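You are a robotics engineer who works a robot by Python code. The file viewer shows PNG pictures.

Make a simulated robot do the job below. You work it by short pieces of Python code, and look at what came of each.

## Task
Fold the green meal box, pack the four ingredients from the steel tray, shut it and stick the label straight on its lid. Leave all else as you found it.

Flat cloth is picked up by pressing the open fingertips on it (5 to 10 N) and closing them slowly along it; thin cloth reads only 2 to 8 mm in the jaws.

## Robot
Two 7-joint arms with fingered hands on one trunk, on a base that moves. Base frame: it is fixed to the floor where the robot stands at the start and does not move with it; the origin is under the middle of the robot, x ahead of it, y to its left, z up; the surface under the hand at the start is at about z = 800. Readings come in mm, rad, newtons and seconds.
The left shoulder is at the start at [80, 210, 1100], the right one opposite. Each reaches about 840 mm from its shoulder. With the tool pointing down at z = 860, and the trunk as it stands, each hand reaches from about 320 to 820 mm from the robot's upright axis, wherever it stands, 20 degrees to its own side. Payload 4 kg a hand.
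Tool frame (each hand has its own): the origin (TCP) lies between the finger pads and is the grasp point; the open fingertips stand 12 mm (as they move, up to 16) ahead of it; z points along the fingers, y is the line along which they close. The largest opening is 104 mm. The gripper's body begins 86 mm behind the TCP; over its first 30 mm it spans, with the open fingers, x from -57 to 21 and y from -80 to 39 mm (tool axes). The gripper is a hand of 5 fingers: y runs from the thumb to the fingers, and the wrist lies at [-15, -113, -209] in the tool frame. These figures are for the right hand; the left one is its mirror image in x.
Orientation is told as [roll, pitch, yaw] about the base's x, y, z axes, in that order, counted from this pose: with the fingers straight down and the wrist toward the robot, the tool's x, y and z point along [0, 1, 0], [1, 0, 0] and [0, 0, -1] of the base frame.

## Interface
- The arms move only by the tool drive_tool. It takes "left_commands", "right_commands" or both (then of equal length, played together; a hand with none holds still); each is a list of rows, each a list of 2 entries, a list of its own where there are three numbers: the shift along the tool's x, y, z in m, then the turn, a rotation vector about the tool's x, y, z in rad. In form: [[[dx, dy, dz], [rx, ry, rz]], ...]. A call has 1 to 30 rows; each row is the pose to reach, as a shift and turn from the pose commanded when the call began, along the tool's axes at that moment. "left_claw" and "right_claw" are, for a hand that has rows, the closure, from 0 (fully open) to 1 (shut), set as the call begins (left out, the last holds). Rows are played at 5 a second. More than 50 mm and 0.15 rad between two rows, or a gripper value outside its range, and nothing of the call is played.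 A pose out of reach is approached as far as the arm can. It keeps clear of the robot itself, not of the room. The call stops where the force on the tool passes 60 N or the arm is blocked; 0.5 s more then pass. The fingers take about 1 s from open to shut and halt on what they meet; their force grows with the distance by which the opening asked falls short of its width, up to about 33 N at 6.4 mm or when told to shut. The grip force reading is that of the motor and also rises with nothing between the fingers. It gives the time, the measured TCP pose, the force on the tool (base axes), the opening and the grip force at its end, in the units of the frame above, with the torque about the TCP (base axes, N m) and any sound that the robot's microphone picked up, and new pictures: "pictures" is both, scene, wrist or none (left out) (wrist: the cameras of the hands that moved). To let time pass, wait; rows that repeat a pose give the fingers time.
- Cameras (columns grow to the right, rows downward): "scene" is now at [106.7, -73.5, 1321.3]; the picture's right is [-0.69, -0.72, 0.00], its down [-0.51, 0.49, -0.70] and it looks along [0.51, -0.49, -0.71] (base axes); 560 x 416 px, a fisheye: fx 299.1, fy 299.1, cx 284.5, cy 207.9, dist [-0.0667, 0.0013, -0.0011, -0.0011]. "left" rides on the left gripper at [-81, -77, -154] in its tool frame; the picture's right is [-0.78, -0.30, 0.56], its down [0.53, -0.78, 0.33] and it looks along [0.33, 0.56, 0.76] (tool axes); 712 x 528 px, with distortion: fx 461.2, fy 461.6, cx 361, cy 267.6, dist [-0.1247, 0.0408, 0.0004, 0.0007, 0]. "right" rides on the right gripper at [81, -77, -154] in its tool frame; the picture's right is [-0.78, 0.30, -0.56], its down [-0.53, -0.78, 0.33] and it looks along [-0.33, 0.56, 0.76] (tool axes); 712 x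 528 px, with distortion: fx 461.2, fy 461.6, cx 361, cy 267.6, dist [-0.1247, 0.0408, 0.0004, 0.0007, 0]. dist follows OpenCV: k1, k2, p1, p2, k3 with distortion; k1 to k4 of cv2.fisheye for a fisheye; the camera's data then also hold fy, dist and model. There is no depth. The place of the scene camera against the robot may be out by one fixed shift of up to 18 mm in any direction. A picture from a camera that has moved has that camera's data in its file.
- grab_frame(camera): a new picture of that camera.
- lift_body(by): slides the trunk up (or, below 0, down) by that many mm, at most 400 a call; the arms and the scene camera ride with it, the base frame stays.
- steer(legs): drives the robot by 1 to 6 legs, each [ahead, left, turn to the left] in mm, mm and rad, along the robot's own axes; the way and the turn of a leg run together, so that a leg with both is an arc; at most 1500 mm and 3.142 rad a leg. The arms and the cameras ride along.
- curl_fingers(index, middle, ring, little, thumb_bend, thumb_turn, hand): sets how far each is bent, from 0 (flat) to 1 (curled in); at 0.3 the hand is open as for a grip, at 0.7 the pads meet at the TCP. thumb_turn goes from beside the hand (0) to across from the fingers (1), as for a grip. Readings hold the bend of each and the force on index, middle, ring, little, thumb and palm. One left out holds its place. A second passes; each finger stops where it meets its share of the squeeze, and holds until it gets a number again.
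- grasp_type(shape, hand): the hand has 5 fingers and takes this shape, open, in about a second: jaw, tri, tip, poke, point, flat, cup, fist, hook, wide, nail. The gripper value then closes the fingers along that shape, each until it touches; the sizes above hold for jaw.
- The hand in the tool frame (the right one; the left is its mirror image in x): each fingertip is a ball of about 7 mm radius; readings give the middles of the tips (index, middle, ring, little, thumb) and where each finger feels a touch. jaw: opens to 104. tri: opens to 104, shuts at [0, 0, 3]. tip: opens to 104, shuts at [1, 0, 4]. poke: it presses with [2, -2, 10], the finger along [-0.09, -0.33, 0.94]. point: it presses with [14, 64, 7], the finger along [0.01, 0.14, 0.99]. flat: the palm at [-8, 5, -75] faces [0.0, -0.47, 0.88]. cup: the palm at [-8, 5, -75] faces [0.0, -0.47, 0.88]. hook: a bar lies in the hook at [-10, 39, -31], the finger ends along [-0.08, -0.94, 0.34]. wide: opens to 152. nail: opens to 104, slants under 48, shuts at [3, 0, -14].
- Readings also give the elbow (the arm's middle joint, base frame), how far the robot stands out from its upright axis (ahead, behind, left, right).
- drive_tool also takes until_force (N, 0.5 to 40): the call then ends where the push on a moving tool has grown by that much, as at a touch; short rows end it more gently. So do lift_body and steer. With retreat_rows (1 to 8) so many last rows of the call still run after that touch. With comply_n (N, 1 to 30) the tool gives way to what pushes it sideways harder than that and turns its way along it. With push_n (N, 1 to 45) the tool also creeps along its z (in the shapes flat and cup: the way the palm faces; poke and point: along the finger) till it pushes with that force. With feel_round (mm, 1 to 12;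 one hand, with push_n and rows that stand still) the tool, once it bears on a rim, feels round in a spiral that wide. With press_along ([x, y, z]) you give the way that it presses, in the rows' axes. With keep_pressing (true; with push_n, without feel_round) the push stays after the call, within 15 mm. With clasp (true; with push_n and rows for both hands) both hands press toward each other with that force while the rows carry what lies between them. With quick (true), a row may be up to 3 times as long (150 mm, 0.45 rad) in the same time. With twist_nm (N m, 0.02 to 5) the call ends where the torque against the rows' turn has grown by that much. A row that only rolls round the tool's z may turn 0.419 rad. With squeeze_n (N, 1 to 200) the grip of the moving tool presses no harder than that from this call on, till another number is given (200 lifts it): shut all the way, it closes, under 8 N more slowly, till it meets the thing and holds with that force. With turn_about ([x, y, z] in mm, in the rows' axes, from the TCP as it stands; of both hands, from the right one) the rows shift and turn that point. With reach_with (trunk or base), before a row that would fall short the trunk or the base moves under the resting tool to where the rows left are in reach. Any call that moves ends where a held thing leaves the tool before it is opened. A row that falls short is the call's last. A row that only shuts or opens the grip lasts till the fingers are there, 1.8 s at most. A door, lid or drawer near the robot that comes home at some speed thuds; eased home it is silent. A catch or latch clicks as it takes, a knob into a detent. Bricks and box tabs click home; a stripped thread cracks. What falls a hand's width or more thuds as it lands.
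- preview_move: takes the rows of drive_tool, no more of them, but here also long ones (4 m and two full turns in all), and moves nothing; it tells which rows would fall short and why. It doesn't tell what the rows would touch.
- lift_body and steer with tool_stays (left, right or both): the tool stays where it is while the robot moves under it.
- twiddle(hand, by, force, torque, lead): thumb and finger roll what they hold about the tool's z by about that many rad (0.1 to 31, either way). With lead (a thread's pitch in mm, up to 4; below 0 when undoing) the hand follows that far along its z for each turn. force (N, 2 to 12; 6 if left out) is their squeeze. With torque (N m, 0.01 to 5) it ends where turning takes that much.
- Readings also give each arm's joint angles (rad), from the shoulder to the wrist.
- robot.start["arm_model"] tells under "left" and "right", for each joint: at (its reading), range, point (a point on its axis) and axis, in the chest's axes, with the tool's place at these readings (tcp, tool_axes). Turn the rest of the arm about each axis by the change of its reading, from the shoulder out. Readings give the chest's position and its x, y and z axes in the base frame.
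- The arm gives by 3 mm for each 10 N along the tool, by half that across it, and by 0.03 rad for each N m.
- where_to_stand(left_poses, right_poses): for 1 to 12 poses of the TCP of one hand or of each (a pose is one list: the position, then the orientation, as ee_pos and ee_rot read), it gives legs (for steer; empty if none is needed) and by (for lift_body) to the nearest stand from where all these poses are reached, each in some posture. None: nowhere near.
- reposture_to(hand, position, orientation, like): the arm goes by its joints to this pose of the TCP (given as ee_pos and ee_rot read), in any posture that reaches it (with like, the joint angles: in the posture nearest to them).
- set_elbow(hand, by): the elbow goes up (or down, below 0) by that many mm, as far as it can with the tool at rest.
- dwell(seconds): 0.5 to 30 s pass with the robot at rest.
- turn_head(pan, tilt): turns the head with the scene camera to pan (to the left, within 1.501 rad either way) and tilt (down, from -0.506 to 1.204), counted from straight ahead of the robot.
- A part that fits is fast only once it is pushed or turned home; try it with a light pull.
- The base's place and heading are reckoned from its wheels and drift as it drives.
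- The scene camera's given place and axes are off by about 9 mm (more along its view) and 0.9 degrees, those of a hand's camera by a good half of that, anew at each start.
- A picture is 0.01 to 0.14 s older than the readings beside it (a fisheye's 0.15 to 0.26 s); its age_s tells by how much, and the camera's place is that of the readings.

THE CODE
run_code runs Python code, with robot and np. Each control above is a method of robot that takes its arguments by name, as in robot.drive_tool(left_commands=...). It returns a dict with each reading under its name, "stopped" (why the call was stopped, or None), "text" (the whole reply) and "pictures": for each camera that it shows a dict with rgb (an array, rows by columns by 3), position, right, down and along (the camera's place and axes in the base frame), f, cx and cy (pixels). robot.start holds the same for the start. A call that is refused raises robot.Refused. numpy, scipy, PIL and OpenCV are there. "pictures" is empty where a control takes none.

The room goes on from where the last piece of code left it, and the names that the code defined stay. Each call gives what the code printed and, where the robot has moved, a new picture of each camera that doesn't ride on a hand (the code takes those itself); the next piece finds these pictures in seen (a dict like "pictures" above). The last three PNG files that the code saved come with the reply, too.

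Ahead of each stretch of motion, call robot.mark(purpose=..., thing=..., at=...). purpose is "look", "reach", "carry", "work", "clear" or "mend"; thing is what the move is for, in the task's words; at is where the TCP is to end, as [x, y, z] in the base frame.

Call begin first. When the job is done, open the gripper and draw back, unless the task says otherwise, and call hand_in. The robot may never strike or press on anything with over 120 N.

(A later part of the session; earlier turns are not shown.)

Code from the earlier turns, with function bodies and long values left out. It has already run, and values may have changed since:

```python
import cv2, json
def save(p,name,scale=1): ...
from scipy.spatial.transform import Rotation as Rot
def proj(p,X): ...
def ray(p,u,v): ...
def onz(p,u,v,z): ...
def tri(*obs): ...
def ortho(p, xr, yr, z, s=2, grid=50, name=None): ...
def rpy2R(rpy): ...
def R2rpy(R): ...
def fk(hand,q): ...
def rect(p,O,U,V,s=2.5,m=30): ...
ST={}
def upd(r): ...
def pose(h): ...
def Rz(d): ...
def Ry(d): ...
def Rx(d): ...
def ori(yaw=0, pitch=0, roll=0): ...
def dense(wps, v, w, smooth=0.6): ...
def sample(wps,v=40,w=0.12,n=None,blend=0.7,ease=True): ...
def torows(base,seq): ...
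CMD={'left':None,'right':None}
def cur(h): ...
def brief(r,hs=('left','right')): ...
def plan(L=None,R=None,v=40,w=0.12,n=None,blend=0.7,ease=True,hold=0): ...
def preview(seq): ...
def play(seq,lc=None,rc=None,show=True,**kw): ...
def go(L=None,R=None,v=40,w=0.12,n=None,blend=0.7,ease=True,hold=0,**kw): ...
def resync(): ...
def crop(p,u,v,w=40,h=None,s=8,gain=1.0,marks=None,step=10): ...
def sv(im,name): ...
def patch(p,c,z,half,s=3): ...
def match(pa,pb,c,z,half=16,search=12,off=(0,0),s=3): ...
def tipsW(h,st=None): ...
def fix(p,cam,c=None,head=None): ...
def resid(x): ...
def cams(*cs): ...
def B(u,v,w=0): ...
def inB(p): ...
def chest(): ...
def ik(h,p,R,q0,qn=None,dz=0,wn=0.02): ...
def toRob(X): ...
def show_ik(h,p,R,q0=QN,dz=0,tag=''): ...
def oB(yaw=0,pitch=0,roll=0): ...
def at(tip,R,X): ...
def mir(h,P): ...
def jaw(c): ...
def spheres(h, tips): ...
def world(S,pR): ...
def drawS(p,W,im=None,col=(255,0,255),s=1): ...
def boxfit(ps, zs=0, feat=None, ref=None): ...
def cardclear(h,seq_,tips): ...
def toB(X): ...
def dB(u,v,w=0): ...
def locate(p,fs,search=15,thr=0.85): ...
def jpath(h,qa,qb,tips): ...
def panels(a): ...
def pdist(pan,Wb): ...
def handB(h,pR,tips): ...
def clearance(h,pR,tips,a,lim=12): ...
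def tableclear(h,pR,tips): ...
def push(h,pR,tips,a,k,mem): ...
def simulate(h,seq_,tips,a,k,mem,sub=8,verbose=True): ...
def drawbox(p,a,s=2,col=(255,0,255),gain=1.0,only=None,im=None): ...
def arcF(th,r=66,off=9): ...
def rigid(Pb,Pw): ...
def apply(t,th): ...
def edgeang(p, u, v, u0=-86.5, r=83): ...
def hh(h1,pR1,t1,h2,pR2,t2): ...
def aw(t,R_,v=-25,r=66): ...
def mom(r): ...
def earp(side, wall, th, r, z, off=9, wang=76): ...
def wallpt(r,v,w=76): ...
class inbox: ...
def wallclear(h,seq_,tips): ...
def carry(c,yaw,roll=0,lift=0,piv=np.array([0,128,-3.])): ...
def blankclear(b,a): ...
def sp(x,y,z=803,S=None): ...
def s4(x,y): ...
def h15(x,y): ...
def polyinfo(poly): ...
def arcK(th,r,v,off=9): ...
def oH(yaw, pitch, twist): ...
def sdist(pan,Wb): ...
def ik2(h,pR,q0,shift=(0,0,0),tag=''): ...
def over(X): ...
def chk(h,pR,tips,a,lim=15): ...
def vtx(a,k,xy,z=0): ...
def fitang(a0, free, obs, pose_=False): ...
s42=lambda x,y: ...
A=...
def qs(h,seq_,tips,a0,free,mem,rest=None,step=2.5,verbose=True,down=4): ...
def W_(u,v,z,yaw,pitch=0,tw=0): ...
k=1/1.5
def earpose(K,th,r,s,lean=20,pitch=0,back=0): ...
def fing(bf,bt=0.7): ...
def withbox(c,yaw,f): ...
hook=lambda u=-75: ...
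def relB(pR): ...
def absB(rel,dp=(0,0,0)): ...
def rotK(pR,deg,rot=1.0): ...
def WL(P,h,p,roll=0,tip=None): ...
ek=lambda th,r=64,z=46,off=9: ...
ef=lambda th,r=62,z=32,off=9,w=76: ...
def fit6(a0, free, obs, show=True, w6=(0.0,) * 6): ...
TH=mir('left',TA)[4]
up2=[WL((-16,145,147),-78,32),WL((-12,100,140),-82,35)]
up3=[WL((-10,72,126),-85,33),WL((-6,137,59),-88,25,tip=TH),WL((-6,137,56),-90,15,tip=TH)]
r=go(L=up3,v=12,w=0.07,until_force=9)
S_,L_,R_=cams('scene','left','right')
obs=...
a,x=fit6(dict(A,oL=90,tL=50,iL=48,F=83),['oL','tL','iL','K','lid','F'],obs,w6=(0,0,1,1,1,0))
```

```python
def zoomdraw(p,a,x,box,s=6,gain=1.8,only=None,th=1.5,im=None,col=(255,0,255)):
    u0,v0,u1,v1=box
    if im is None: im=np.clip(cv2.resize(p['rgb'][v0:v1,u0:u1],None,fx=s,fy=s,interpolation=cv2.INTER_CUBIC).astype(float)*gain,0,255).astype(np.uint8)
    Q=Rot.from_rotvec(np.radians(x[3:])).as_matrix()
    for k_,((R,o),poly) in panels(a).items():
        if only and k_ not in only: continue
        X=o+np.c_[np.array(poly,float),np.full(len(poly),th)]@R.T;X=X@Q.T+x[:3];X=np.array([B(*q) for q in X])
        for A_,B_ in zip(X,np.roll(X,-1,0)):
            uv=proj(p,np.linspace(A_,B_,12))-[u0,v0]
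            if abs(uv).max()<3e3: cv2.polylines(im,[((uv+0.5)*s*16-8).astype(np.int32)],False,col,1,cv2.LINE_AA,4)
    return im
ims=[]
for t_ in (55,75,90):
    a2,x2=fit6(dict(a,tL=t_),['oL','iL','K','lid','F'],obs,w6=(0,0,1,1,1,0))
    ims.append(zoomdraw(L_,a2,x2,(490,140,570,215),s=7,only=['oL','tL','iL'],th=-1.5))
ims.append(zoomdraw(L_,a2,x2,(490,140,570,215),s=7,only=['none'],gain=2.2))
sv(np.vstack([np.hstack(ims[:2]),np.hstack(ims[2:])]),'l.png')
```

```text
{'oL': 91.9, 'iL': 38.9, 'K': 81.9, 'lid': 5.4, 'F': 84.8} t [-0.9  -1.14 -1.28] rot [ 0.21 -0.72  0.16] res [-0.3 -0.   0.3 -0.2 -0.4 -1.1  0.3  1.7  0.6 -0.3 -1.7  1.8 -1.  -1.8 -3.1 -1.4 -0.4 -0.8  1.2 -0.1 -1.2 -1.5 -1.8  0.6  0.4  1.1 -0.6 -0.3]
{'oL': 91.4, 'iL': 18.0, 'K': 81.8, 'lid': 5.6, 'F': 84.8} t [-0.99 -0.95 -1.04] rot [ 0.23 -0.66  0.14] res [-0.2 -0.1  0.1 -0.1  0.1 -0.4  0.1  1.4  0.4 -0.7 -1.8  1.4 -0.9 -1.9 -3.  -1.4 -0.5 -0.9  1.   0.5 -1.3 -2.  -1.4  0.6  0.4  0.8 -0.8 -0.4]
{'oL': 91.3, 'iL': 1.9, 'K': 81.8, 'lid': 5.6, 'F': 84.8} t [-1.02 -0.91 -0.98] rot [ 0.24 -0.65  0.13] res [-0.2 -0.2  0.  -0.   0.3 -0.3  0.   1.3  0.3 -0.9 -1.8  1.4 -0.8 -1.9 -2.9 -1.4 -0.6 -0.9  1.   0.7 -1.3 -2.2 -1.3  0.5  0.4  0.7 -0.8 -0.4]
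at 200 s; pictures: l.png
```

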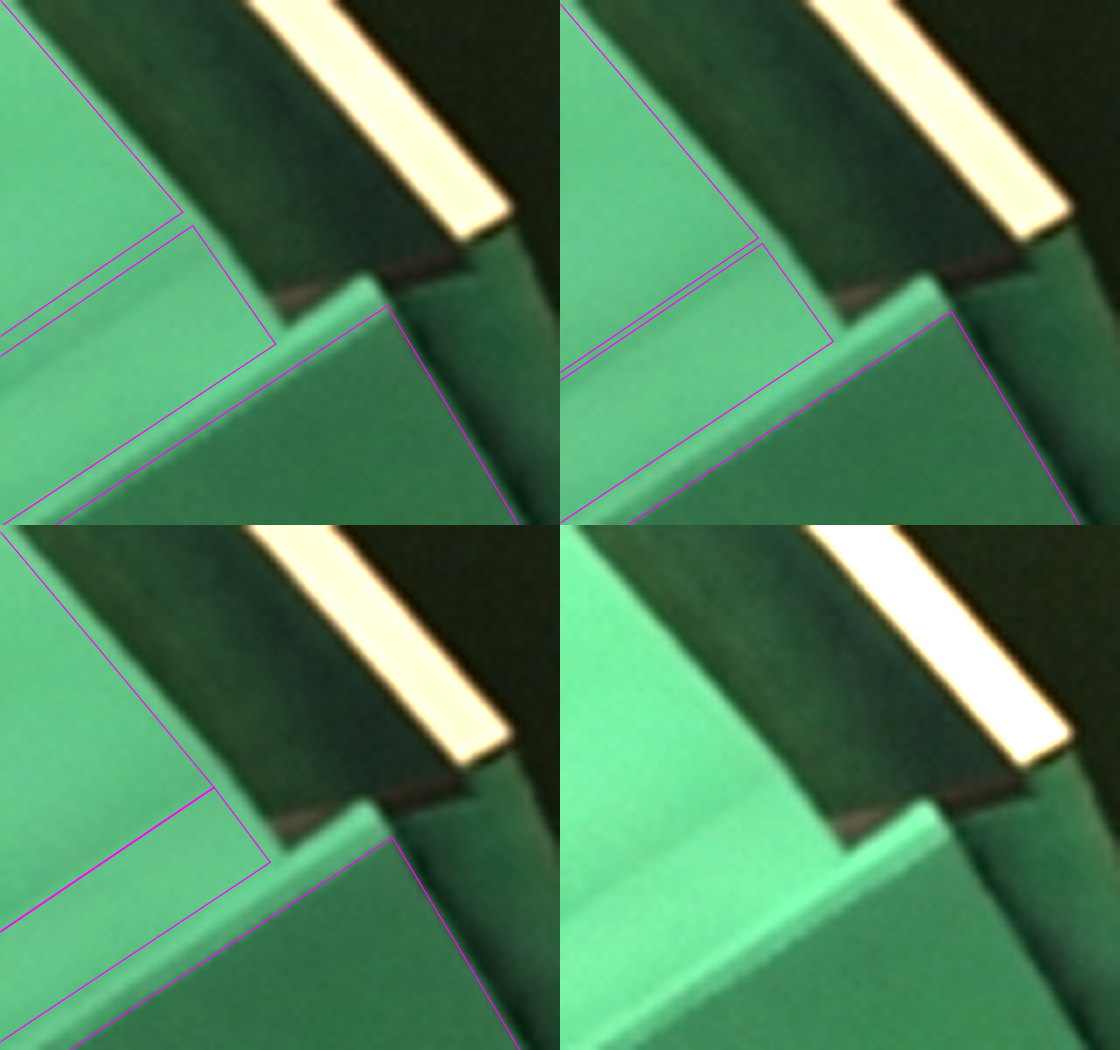

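```python
A.update(a);A.update(tL=70,iL=23)
p1=rotK(cur('right'),7,0.8)
robot.mark(purpose='work',thing='green meal box: back wall',at=p1[0].round().tolist())
r=go(R=[p1],n=3,hold=1);brief(r,('left',))
S_,L_,R_=cams('scene','left','right')
a=dict(A,oL=90,tL=72,iL=28,K=89,lid=3)
sv(drawbox(S_,a,2),'s.png');sv(drawbox(L_,a,1.5,gain=1.5),'l.png');sv(drawbox(R_,a,1.5,gain=1.5),'r.png'); print(toB(tipsW('left')),ST['left_fingertips'])
```

```text
t 201.2 stopped None
  right p [ 431.2 -691.5  836.2] rpy° [-22.5  -3.2  65.3] F [-0.4, -2.4, 4.5] T [-0.06, -0.07, -0.06] open 0.1 ff [24.4, 5.1, 3.1, 0.0, 34.0, 0.0] elb [36.9, -701.4, 956.3]
  | left_touch: [-, [9.0, 71.7, 7.7], -, -, [0.0, 0.5, 5.0]]
  | right_touch: [[6.2, 3.9, 4.3], [-11.7, -3.1, 1.9], [-25.0, -8.7, -2.5], -, [1.2, -1.8, 1.6]]
  | right joints allow a turn about the tool's z of: [1.92, -3.665]
t 201.2 stopped None
  left p [ 397.2 -478.1  862.9] rpy° [  0.5 -15.6 -92.6] F [0.8, 1.1, 3.6] T [-0.19, 0.0, 0.08] open 78.8 ff [0.1, 3.1, 0.0, 0.0, 0.4, 0.1] elb [127.6, -266.7, 969.5]
  | left_touch: [-, [9.0, 71.7, 7.7], -, -, [0.0, 0.5, 5.0]]
  | right_touch: [[6.2, 3.9, 4.3], [-11.7, -3.1, 1.9], [-25.0, -8.7, -2.5], -, [1.2, -1.8, 1.6]]
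  | right joints allow a turn about the tool's z of: [1.92, -3.665]
[[-13.18  52.22  94.61]
 [  3.97  57.45  77.  ]
 [ 23.89  60.82  85.06]
 [ 40.24  74.06 101.65]
 [ -5.13 135.87  55.16]] [[-7.6, 84.7, -12.4], [9.4, 74.9, 3.3], [29.4, 73.8, -5.2], [45.9, 65.5, -24.6], [0.2, -6.5, 3.1]]
at 201 s; pictures: scene, s.png, l.png, r.png
```

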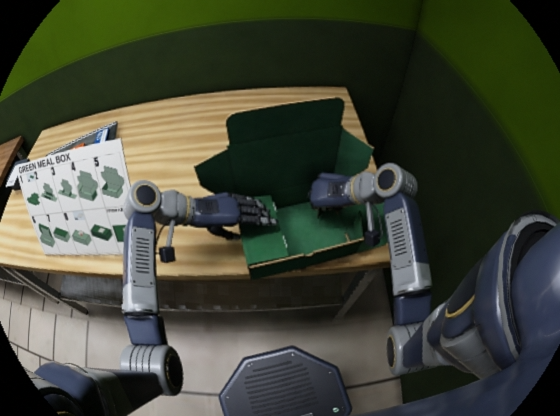

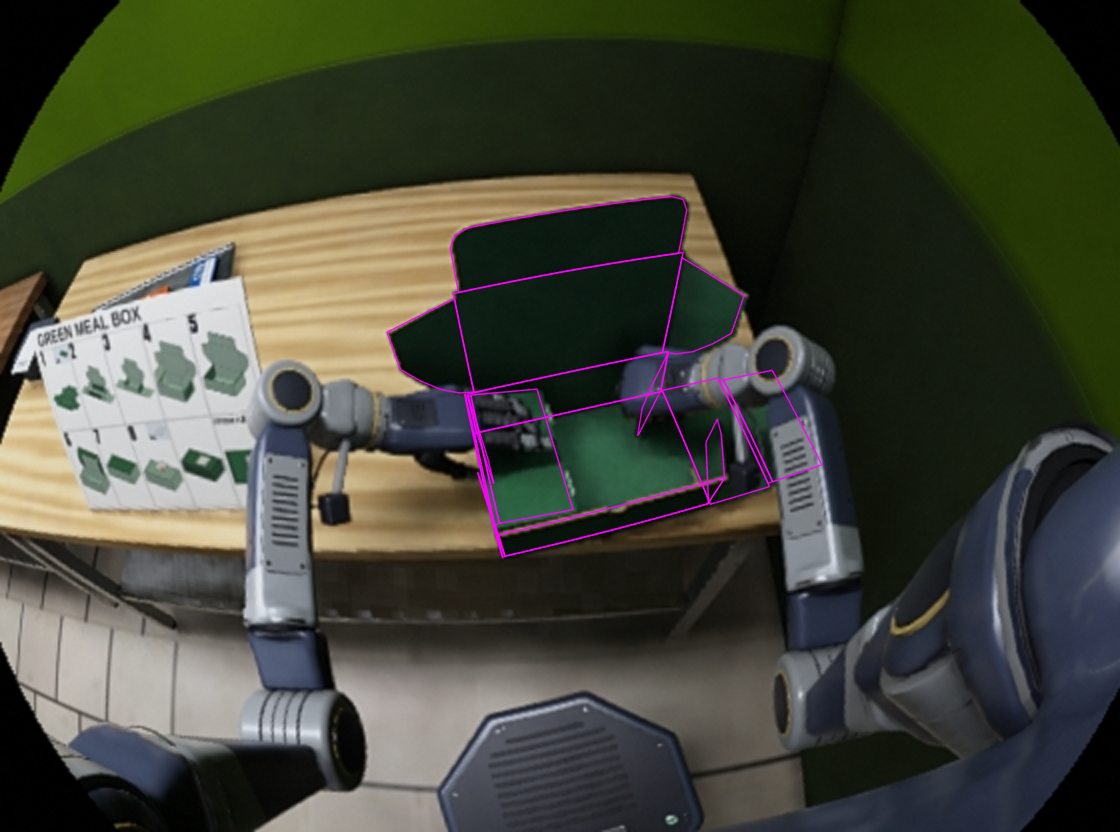

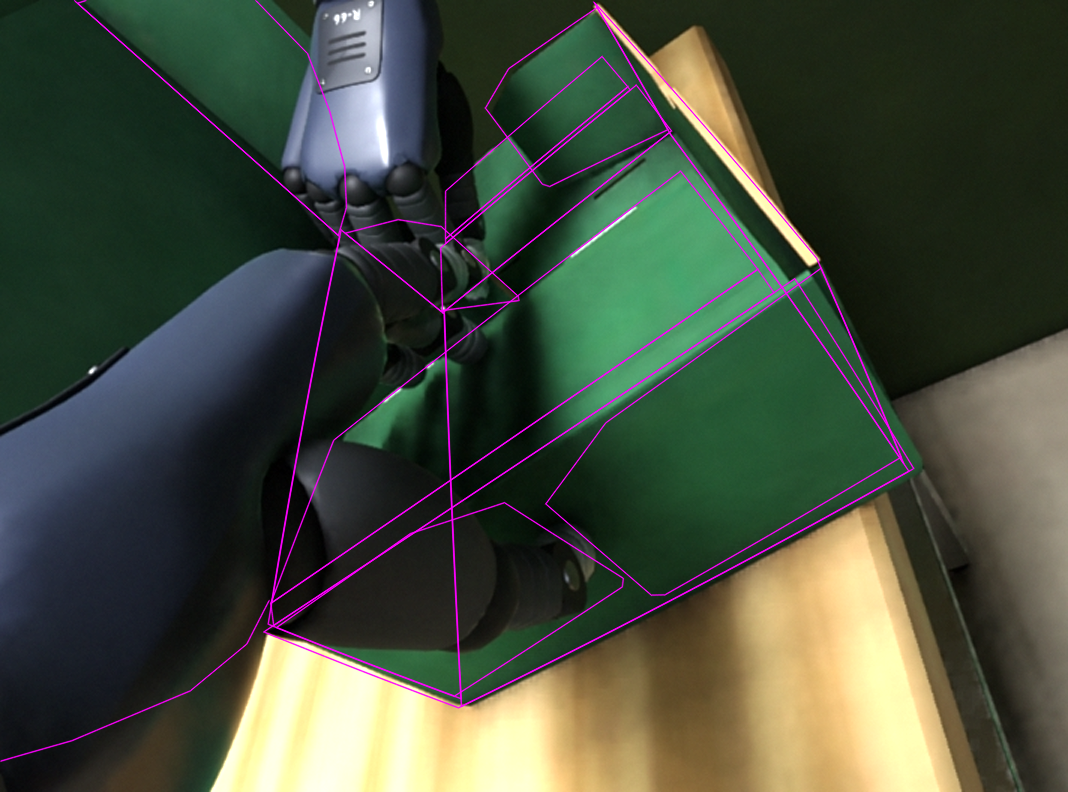

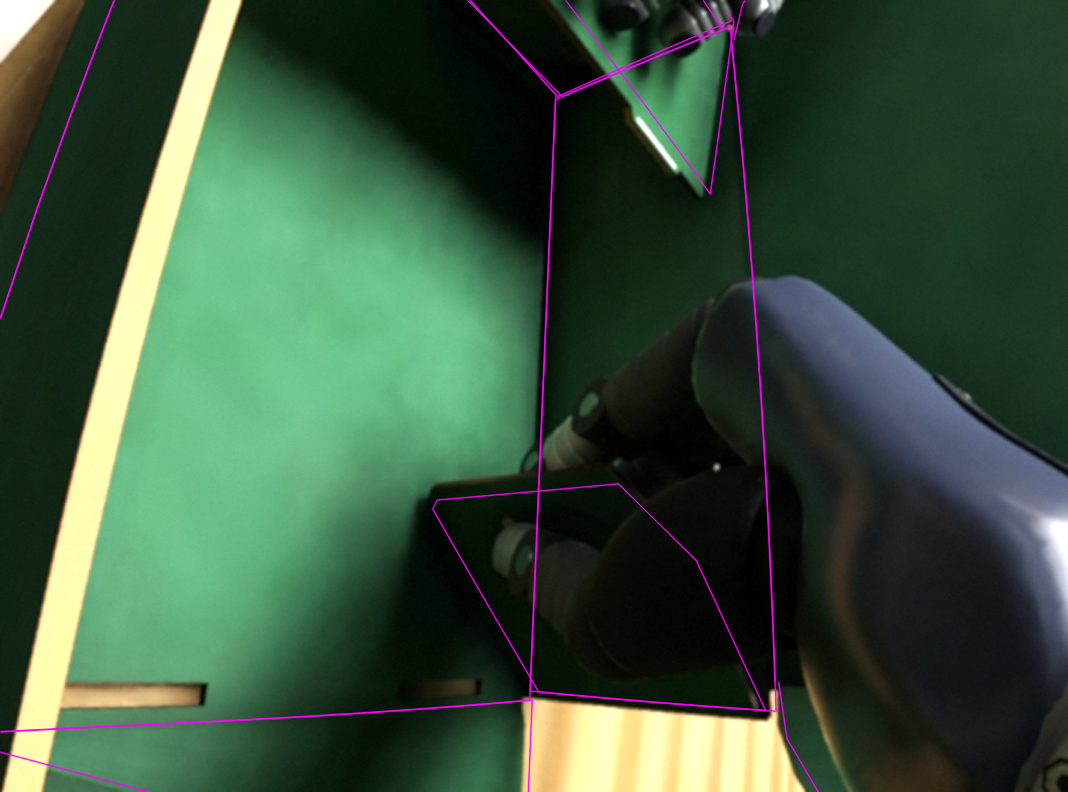

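```python
robot.mark(purpose='work',thing='green meal box: left inner wall',at=pose('left')[0].round().tolist())
r=upd(robot.curl_fingers(index=0.36,middle=0.36,ring=0.36,little=0.36,hand='left'));brief(r)
S_,L_,R_=cams('scene','left','right')
a=dict(A,oL=90,tL=80,iL=42,K=89,lid=3,F=88)
sv(drawbox(S_,a,2),'s.png');sv(drawbox(L_,a,1.5,gain=1.5),'l.png');sv(drawbox(R_,a,1.5,gain=1.5),'r.png'); print(toB(tipsW('left')),ST['left_fingertips'],ST['left_bend'])
```

```text
t 203.3 stopped None
  left p [ 395.7 -478.   862.3] rpy° [  0.6 -15.4 -92.8] F [0.3, 0.4, 0.9] T [-0.17, -0.05, -0.05] open 52.0 ff [0.0, 3.3, 1.7, 0.0, 4.5, 0.0] elb [123.2, -264.2, 968.2]
  right p [ 429.6 -690.6  835.2] rpy° [-22.3  -3.2  65.4] F [-0.7, -0.8, 3.8] T [-0.01, -0.02, -0.01] open 0.1 ff [23.5, 5.3, 3.6, 0.0, 32.9, 0.0] elb [33.1, -702.9, 956.4]
  | left_mean force: [0.3, 0.17, 2.37]
  | left_touch: [-, [11.3, 55.5, 10.5], [27.3, 46.4, 4.1], -, [-3.9, 1.5, 3.4]]
  | right_mean force: [0.42, -1.46, 3.75]
  | right_touch: [[5.5, 4.8, 4.5], [-11.4, -3.0, 2.4], [-24.5, -8.1, -2.0], -, [1.2, -1.1, 1.9]]
[[-13.62  69.5   75.02]
 [  3.23  73.09  70.24]
 [ 20.32  83.65  73.09]
 [ 33.77  84.38  89.09]
 [-10.25 133.73  57.86]] [[-6.5, 63.0, 1.0], [10.3, 58.2, 4.8], [27.4, 48.7, -0.6], [41.0, 52.2, -16.1], [-3.4, -3.5, 0.5]] [0.27, 0.3, 0.38, 0.36, 0.72, 1.0]
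at 203 s; pictures: scene, s.png, l.png, r.png
```

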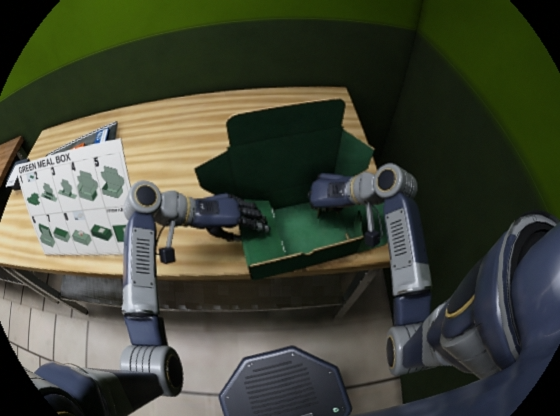

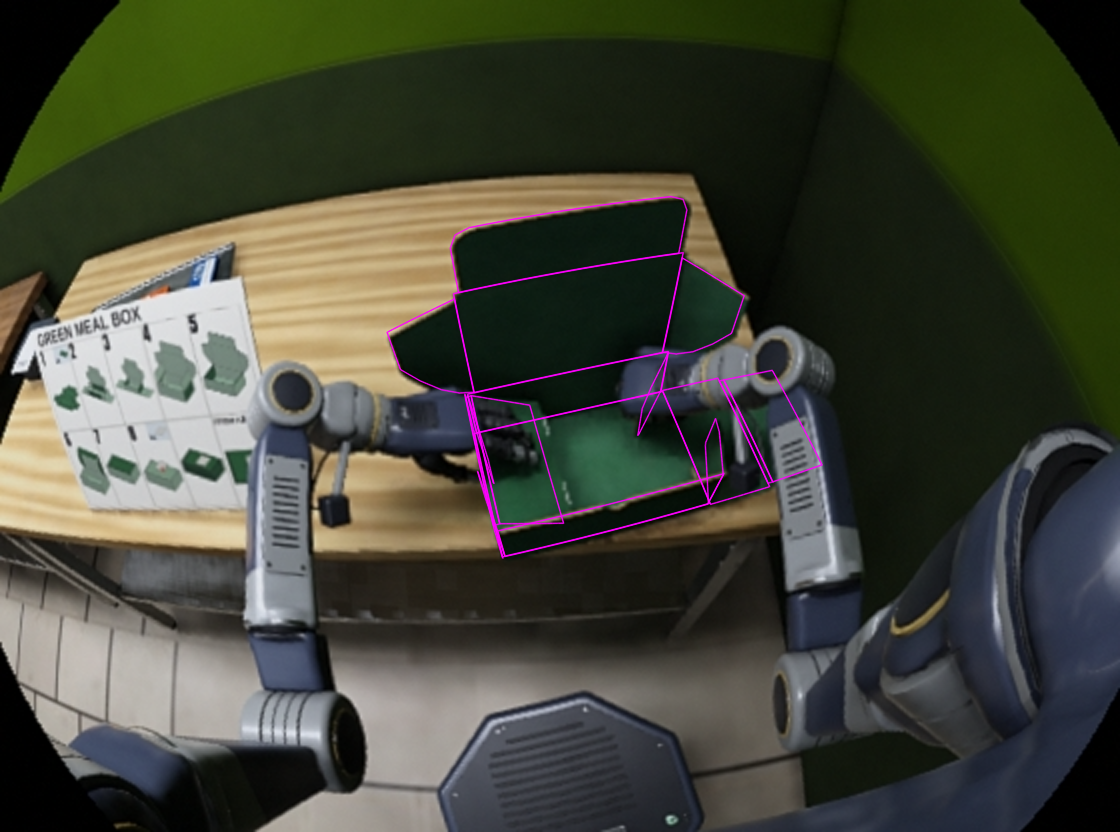

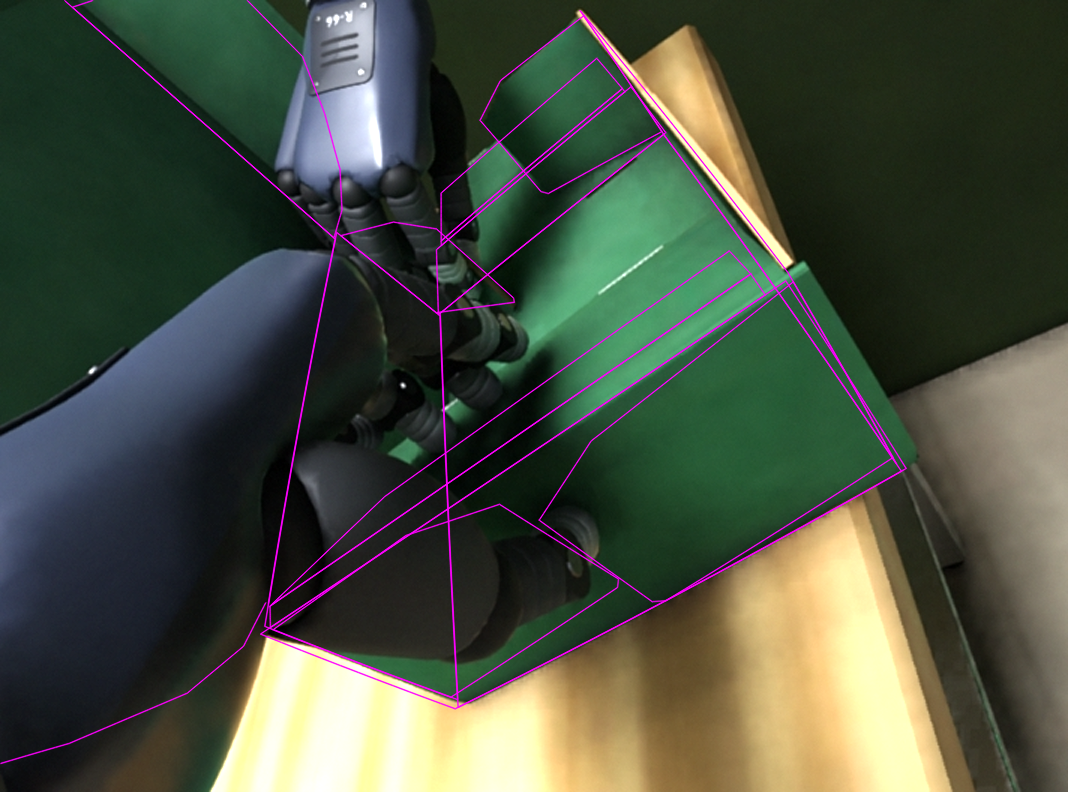

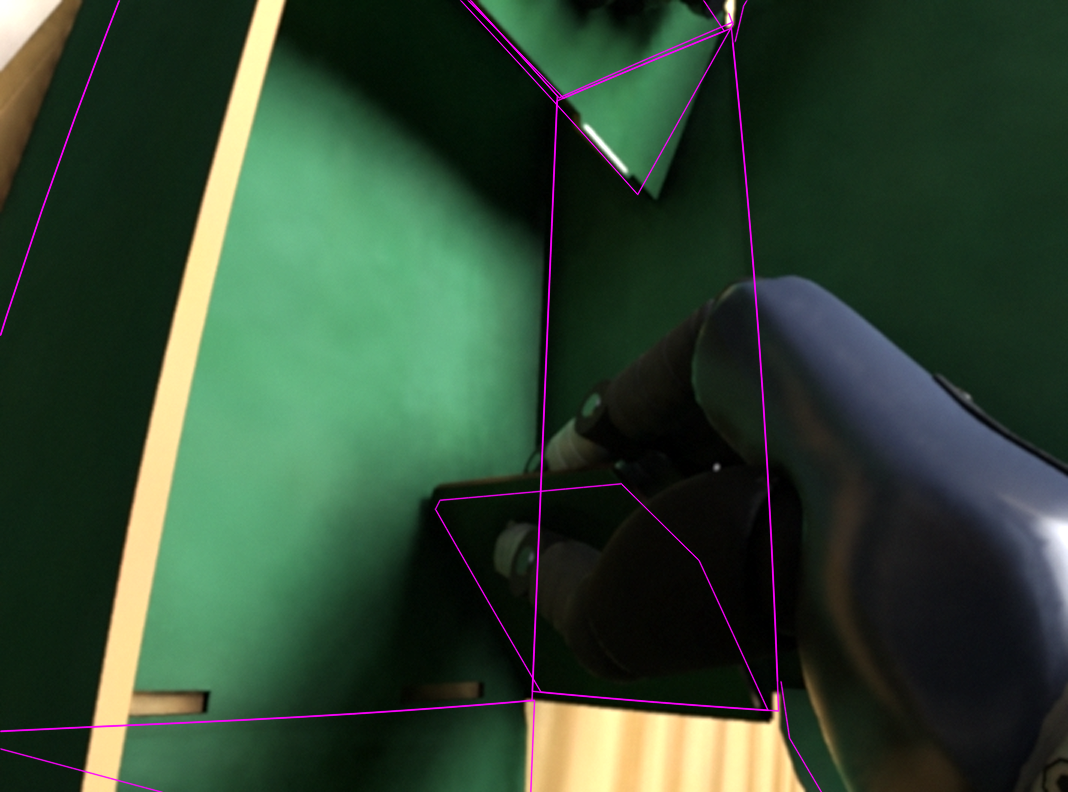

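```python
TH0=np.array([0,-8,3.])
wp=[WL((-6,137.5,46),-90,7,tip=TH0),WL((-6,137.5,36),-90,0,tip=TH0)]
print(toB(cur('left')[0]+cur('left')[1]@TH0),toB(pose('left')[0]+pose('left')[1]@TH0))
robot.mark(purpose='work',thing='green meal box: left inner wall',at=wp[-1][0].round().tolist())
r=go(L=wp,v=8,w=0.05,until_force=10);brief(r,('right',))
S_,L_,R_=cams('scene','left','right')
a=dict(A,oL=90,tL=88,iL=52,K=89,lid=3,F=90)
sv(drawbox(S_,a,2),'s.png');sv(drawbox(L_,a,1.5,gain=1.5),'l.png');sv(drawbox(R_,a,1.5,gain=1.5),'r.png'); print(toB(tipsW('left')),ST['left_fingertips'],ST['left_bend'])
```

```text
[ -6.3  137.32  56.43] [ -6.81 137.4   54.28]
  ! left off by [-0.5 -0.2 20.6]
t 204.7 stopped stopped in row 4 (left hand): the force on the tool changed by as much as was asked; the commanded pose now lies on the row's line, as far along as the tool got
  left p [ 396.  -479.2  862.6] rpy° [  0.6 -12.1 -92.8] F [-0.1, 1.6, 1.9] T [-0.09, -0.01, -0.04] open 54.6 ff [0.1, 2.7, 0.0, 0.0, 3.9, 0.1] elb [130.0, -270.0, 968.6]
  | left_touch: [-, [10.0, 50.1, 10.2], -, -, [-2.0, -1.1, 4.0]]
  | right_touch: [[6.0, 3.3, 4.1], [-10.7, -2.6, 2.3], [-25.4, -8.5, -1.6], -, [1.3, -1.0, 2.2]]
  | left joints allow a turn about the tool's z of: [2.269, -4.538]
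  | stopped in row 4 (left hand): the force on the tool changed by as much as was asked; the commanded pose now lies on the row's line, as far along as the tool got
t 204.7 stopped stopped in row 4 (left hand): the force on the tool changed by as much as was asked; the commanded pose now lies on the row's line, as far along as the tool got
  right p [ 429.5 -690.8  835.3] rpy° [-22.2  -3.2  65.4] F [0.3, -0.5, 2.3] T [-0.04, -0.06, -0.01] open 0.1 ff [23.3, 5.6, 3.5, 0.1, 32.6, 0.0] elb [36.9, -701.8, 957.6]
  | left_touch: [-, [10.0, 50.1, 10.2], -, -, [-2.0, -1.1, 4.0]]
  | right_touch: [[6.0, 3.3, 4.1], [-10.7, -2.6, 2.3], [-25.4, -8.5, -1.6], -, [1.3, -1.0, 2.2]]
  | left joints allow a turn about the tool's z of: [2.269, -4.538]
  | stopped in row 4 (left hand): the force on the tool changed by as much as was asked; the commanded pose now lies on the row's line, as far along as the tool got
[[-13.33  67.51  71.75]
 [  4.26  74.76  64.02]
 [ 19.82  78.38  69.83]
 [ 34.07  81.5   86.68]
 [ -8.36 135.86  55.82]] [[-6.5, 63.0, 1.0], [11.0, 54.2, 7.2], [26.6, 51.8, 0.9], [41.0, 52.2, -16.1], [-1.9, -7.2, 2.3]] [0.27, 0.33, 0.36, 0.36, 0.72, 1.0]
at 205 s; pictures: scene, s.png, l.png, r.png
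```

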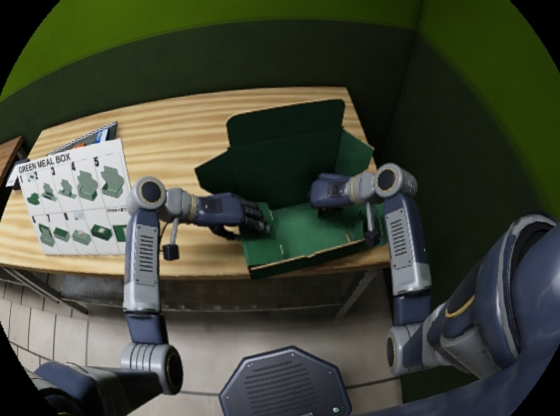

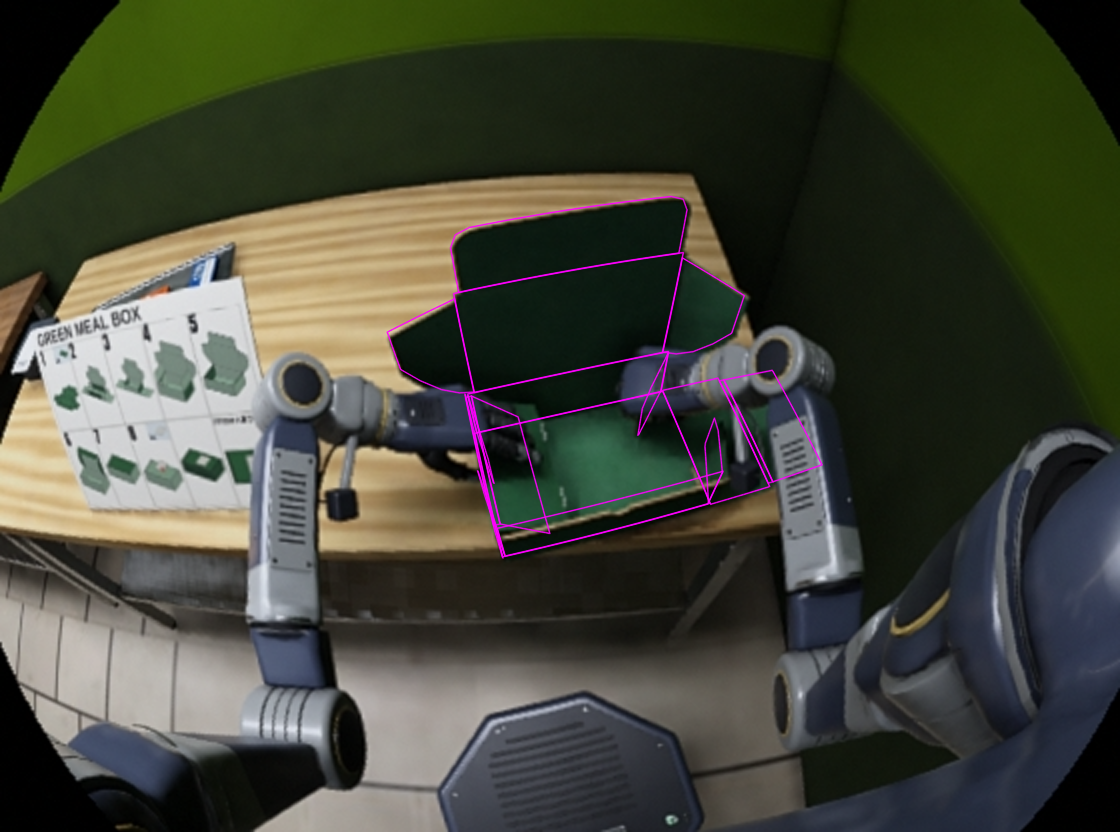

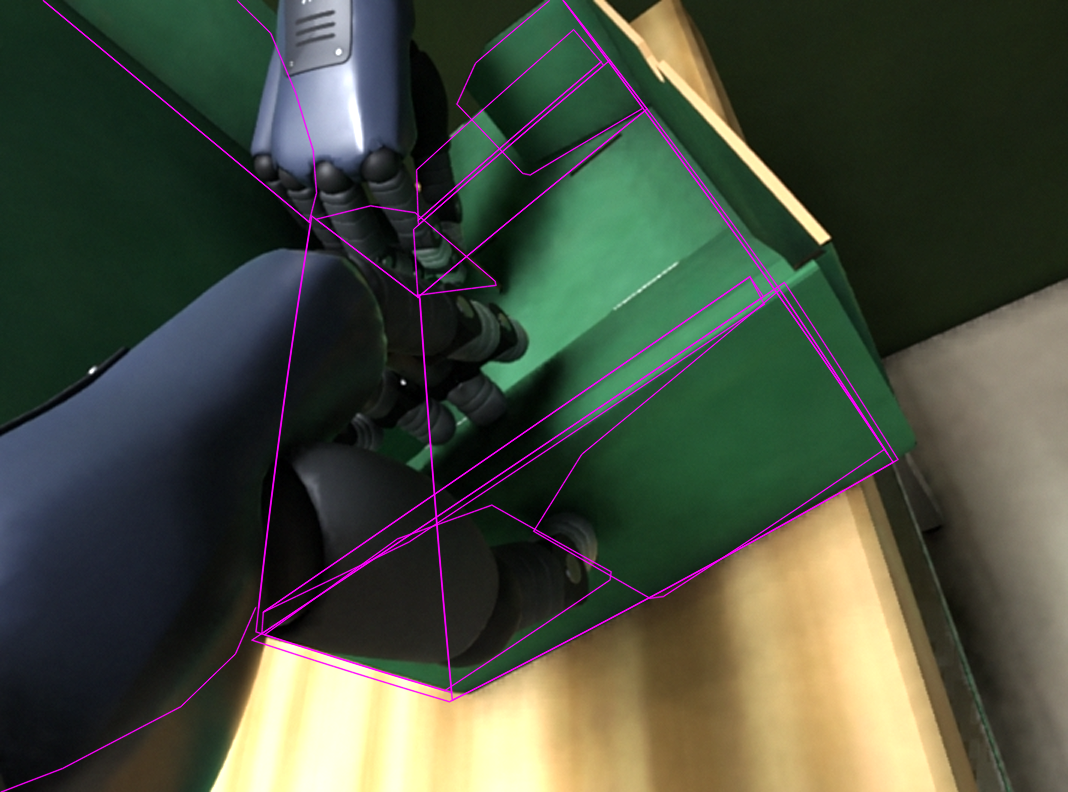

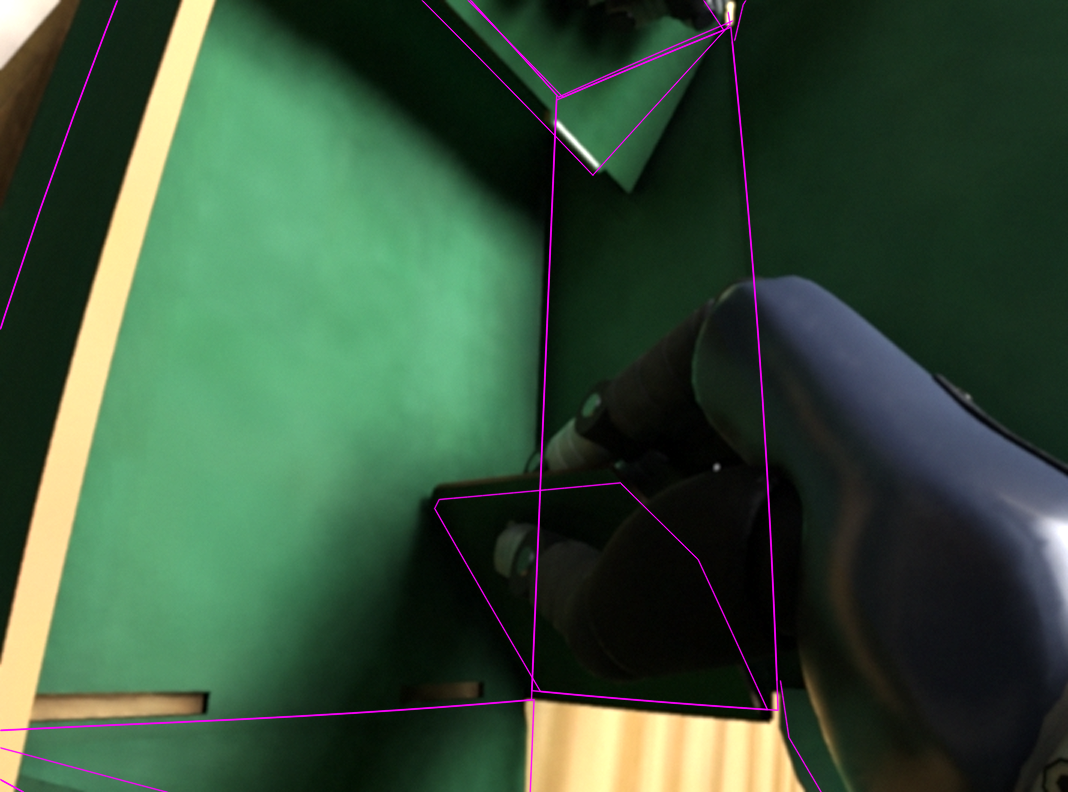

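```python
CMD['left']=None
r=go(L=wp,v=8,w=0.05,until_force=12);brief(r,('right',))
S_,L_,R_=cams('scene','left','right')
a=dict(A,oL=90,tL=88,iL=52,K=89,lid=3,F=85)
sv(drawbox(S_,a,2),'s.png');sv(drawbox(L_,a,1.5,gain=1.5),'l.png');sv(drawbox(R_,a,1.5,gain=1.5),'r.png'); print(toB(tipsW('left')),ST['left_fingertips'],ST['left_bend'])
```

```text
! left off by [ 1.3 -0.6  5.7]
t 206.5 stopped stopped in row 6 (left hand): the held thing left the tool; the commanded pose is now the measured one
  left p [ 397.8 -479.6  847.7] rpy° [  0.3  -3.  -92.6] F [0.6, -2.1, -0.3] T [-0.07, 0.01, -0.03] open 57.1 ff [0.0, 2.1, 0.1, 0.0, 0.3, 0.1] elb [137.4, -274.1, 973.2]
  | left_touch: [-, [12.3, 42.8, 9.7], -, -, -]
  | right_touch: [[6.6, 3.0, 4.1], [-8.6, -2.3, 1.9], [-24.7, -6.5, -1.8], -, [-0.1, -1.8, 2.1]]
  | left joints allow a turn about the tool's z of: [2.269, -4.189]
  | stopped in row 6 (left hand): the held thing left the tool; the commanded pose is now the measured one
t 206.5 stopped stopped in row 6 (left hand): the held thing left the tool; the commanded pose is now the measured one
  right p [ 430.  -690.2  835.7] rpy° [-22.2  -3.2  65.4] F [-1.0, 0.4, 0.1] T [0.0, -0.01, 0.06] open 0.1 ff [21.5, 7.7, 3.7, 0.0, 32.8, 0.0] elb [36.9, -701.8, 957.6]
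  | left_touch: [-, [12.3, 42.8, 9.7], -, -, -]
  | right_touch: [[6.6, 3.0, 4.1], [-8.6, -2.3, 1.9], [-24.7, -6.5, -1.8], -, [-0.1, -1.8, 2.1]]
  | left joints allow a turn about the tool's z of: [2.269, -4.189]
  | stopped in row 6 (left hand): the held thing left the tool; the commanded pose is now the measured one
[[-11.28  66.02  47.01]
 [  7.47  80.27  40.43]
 [ 21.83  77.18  46.68]
 [ 36.15  77.66  63.75]
 [ -4.38 137.92  41.52]] [[-6.5, 63.0, 1.0], [12.2, 48.4, 6.9], [26.6, 51.8, 0.9], [41.0, 52.2, -16.1], [0.3, -9.1, 2.7]] [0.27, 0.38, 0.36, 0.36, 0.73, 1.0]
at 207 s; pictures: scene, s.png, l.png, r.png
```

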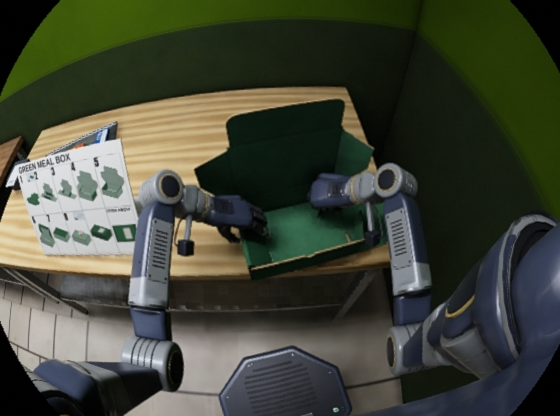

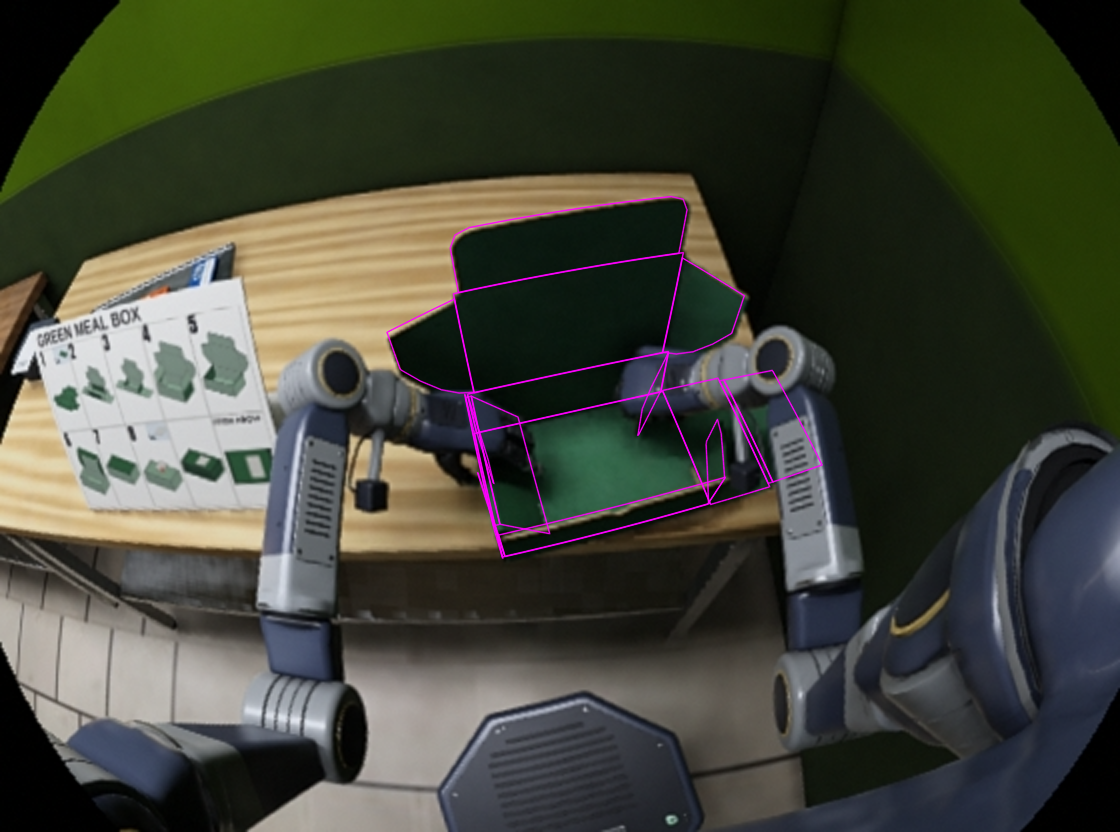

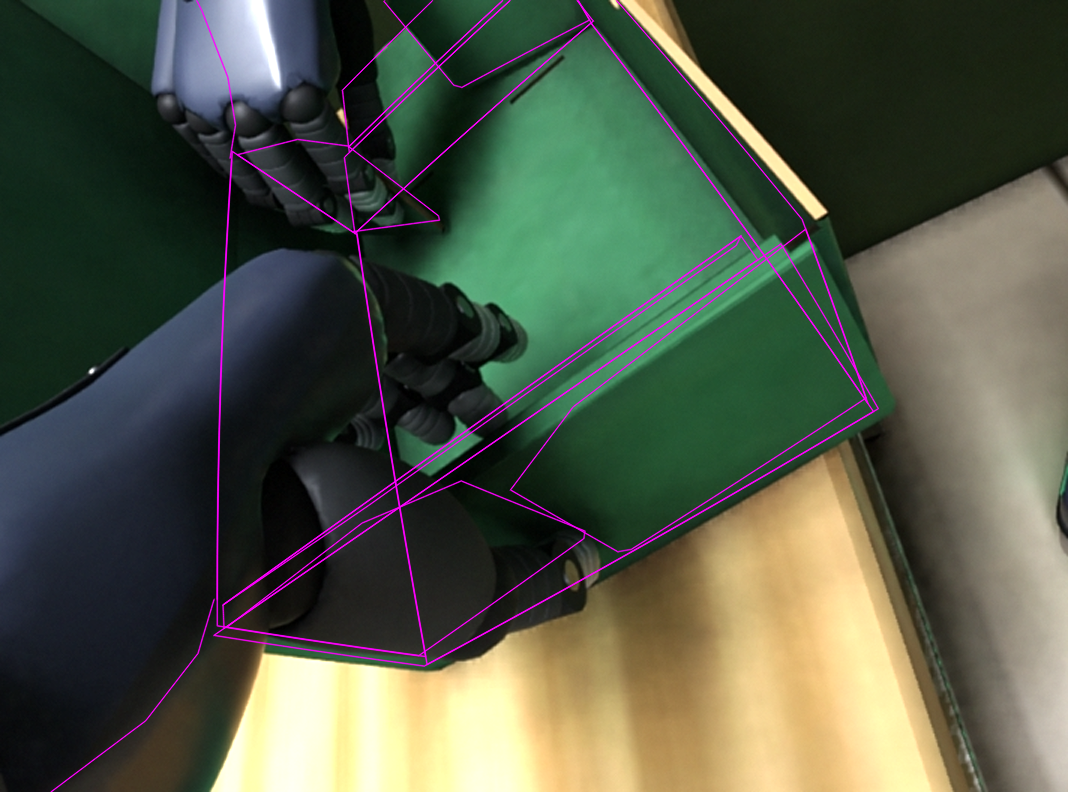

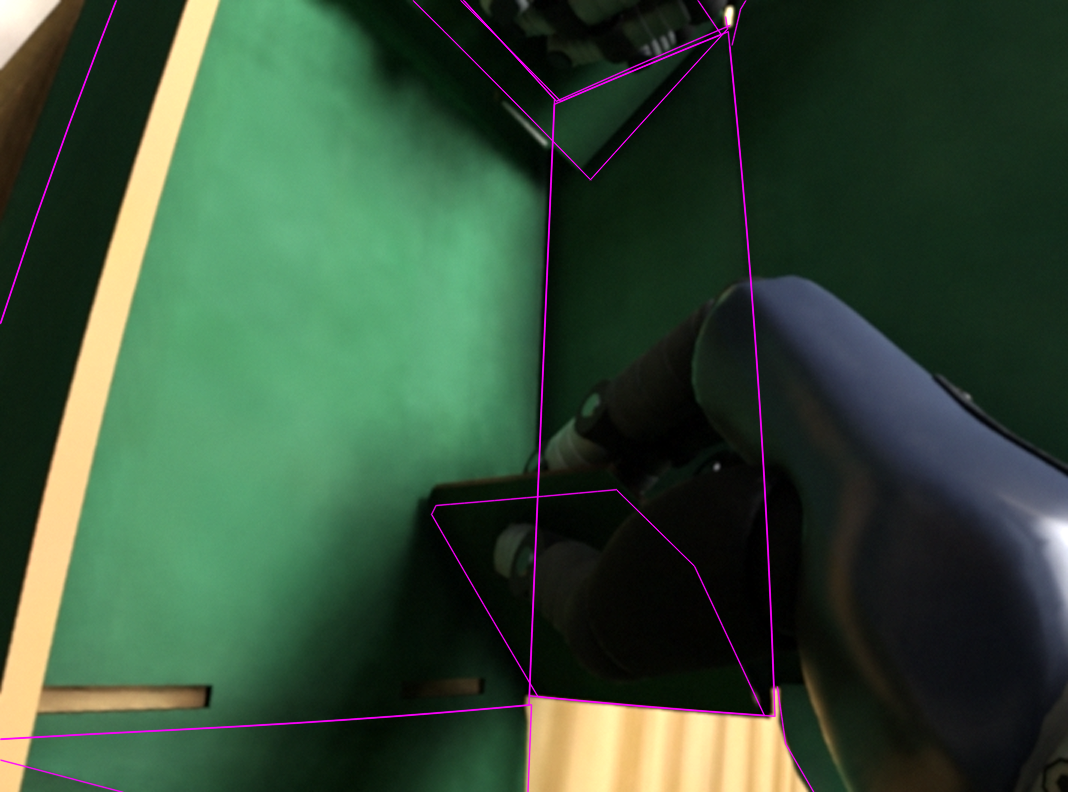

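```python
r=upd(robot.curl_fingers(index=0.72,middle=0.72,ring=0.72,little=0.66,thumb_bend=0.72,hand='left'));brief(r);print([l for l in r['text'].split('\n') if 'sound' in l.lower() or 'click' in l.lower()])
S_,L_,R_=cams('scene','left','right')
a=dict(A,oL=90,tL=90,iL=90,K=89,lid=3,F=85)
sv(drawbox(S_,a,2),'s.png');sv(drawbox(L_,a,1.5,gain=1.5),'l.png');sv(drawbox(R_,a,1.5,gain=2.5),'r.png'); print(toB(tipsW('left')),ST['left_fingertips'],ST['left_bend'])
```

```text
t 208.5 stopped None
  left p [ 397.9 -477.2  848.4] rpy° [  0.   -2.8 -92.8] F [0.0, -0.6, -0.5] T [0.03, 0.04, -0.23] open 18.2 ff [8.7, 0.0, 6.3, 1.1, 16.5, 0.1] elb [137.8, -272.1, 971.8]
  right p [ 431.6 -690.6  836.1] rpy° [-22.2  -3.2  65.5] F [-1.4, 0.4, 0.6] T [0.03, 0.02, 0.04] open 0.1 ff [21.2, 7.7, 4.1, 0.0, 32.3, 0.1] elb [34.4, -701.4, 960.9]
  | left_mean force: [-0.51, -0.85, 0.12]
  | left_touch: [[-8.6, 21.1, 8.7], -, [30.7, 18.1, 0.4], [44.7, 14.1, -9.2], [-3.0, -2.5, 1.4]]
  | right_mean force: [0.26, 0.6, 0.51]
  | right_touch: [[7.4, 2.0, 4.2], [-10.0, -2.0, 1.6], [-25.3, -5.2, -0.8], -, [0.2, -2.2, 2.1]]
[]
[[-13.04 106.54  38.21]
 [  6.32  98.27  43.02]
 [ 25.38 109.47  46.97]
 [ 39.49 113.    57.1 ]
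 [ -7.68 137.65  44.29]] [[-8.2, 24.5, 8.4], [11.2, 32.9, 4.0], [30.2, 21.8, -0.5], [44.3, 18.7, -10.8], [-3.0, -6.3, 0.8]] [0.52, 0.5, 0.59, 0.61, 0.66, 1.0]
at 209 s; pictures: scene, s.png, l.png, r.png
```

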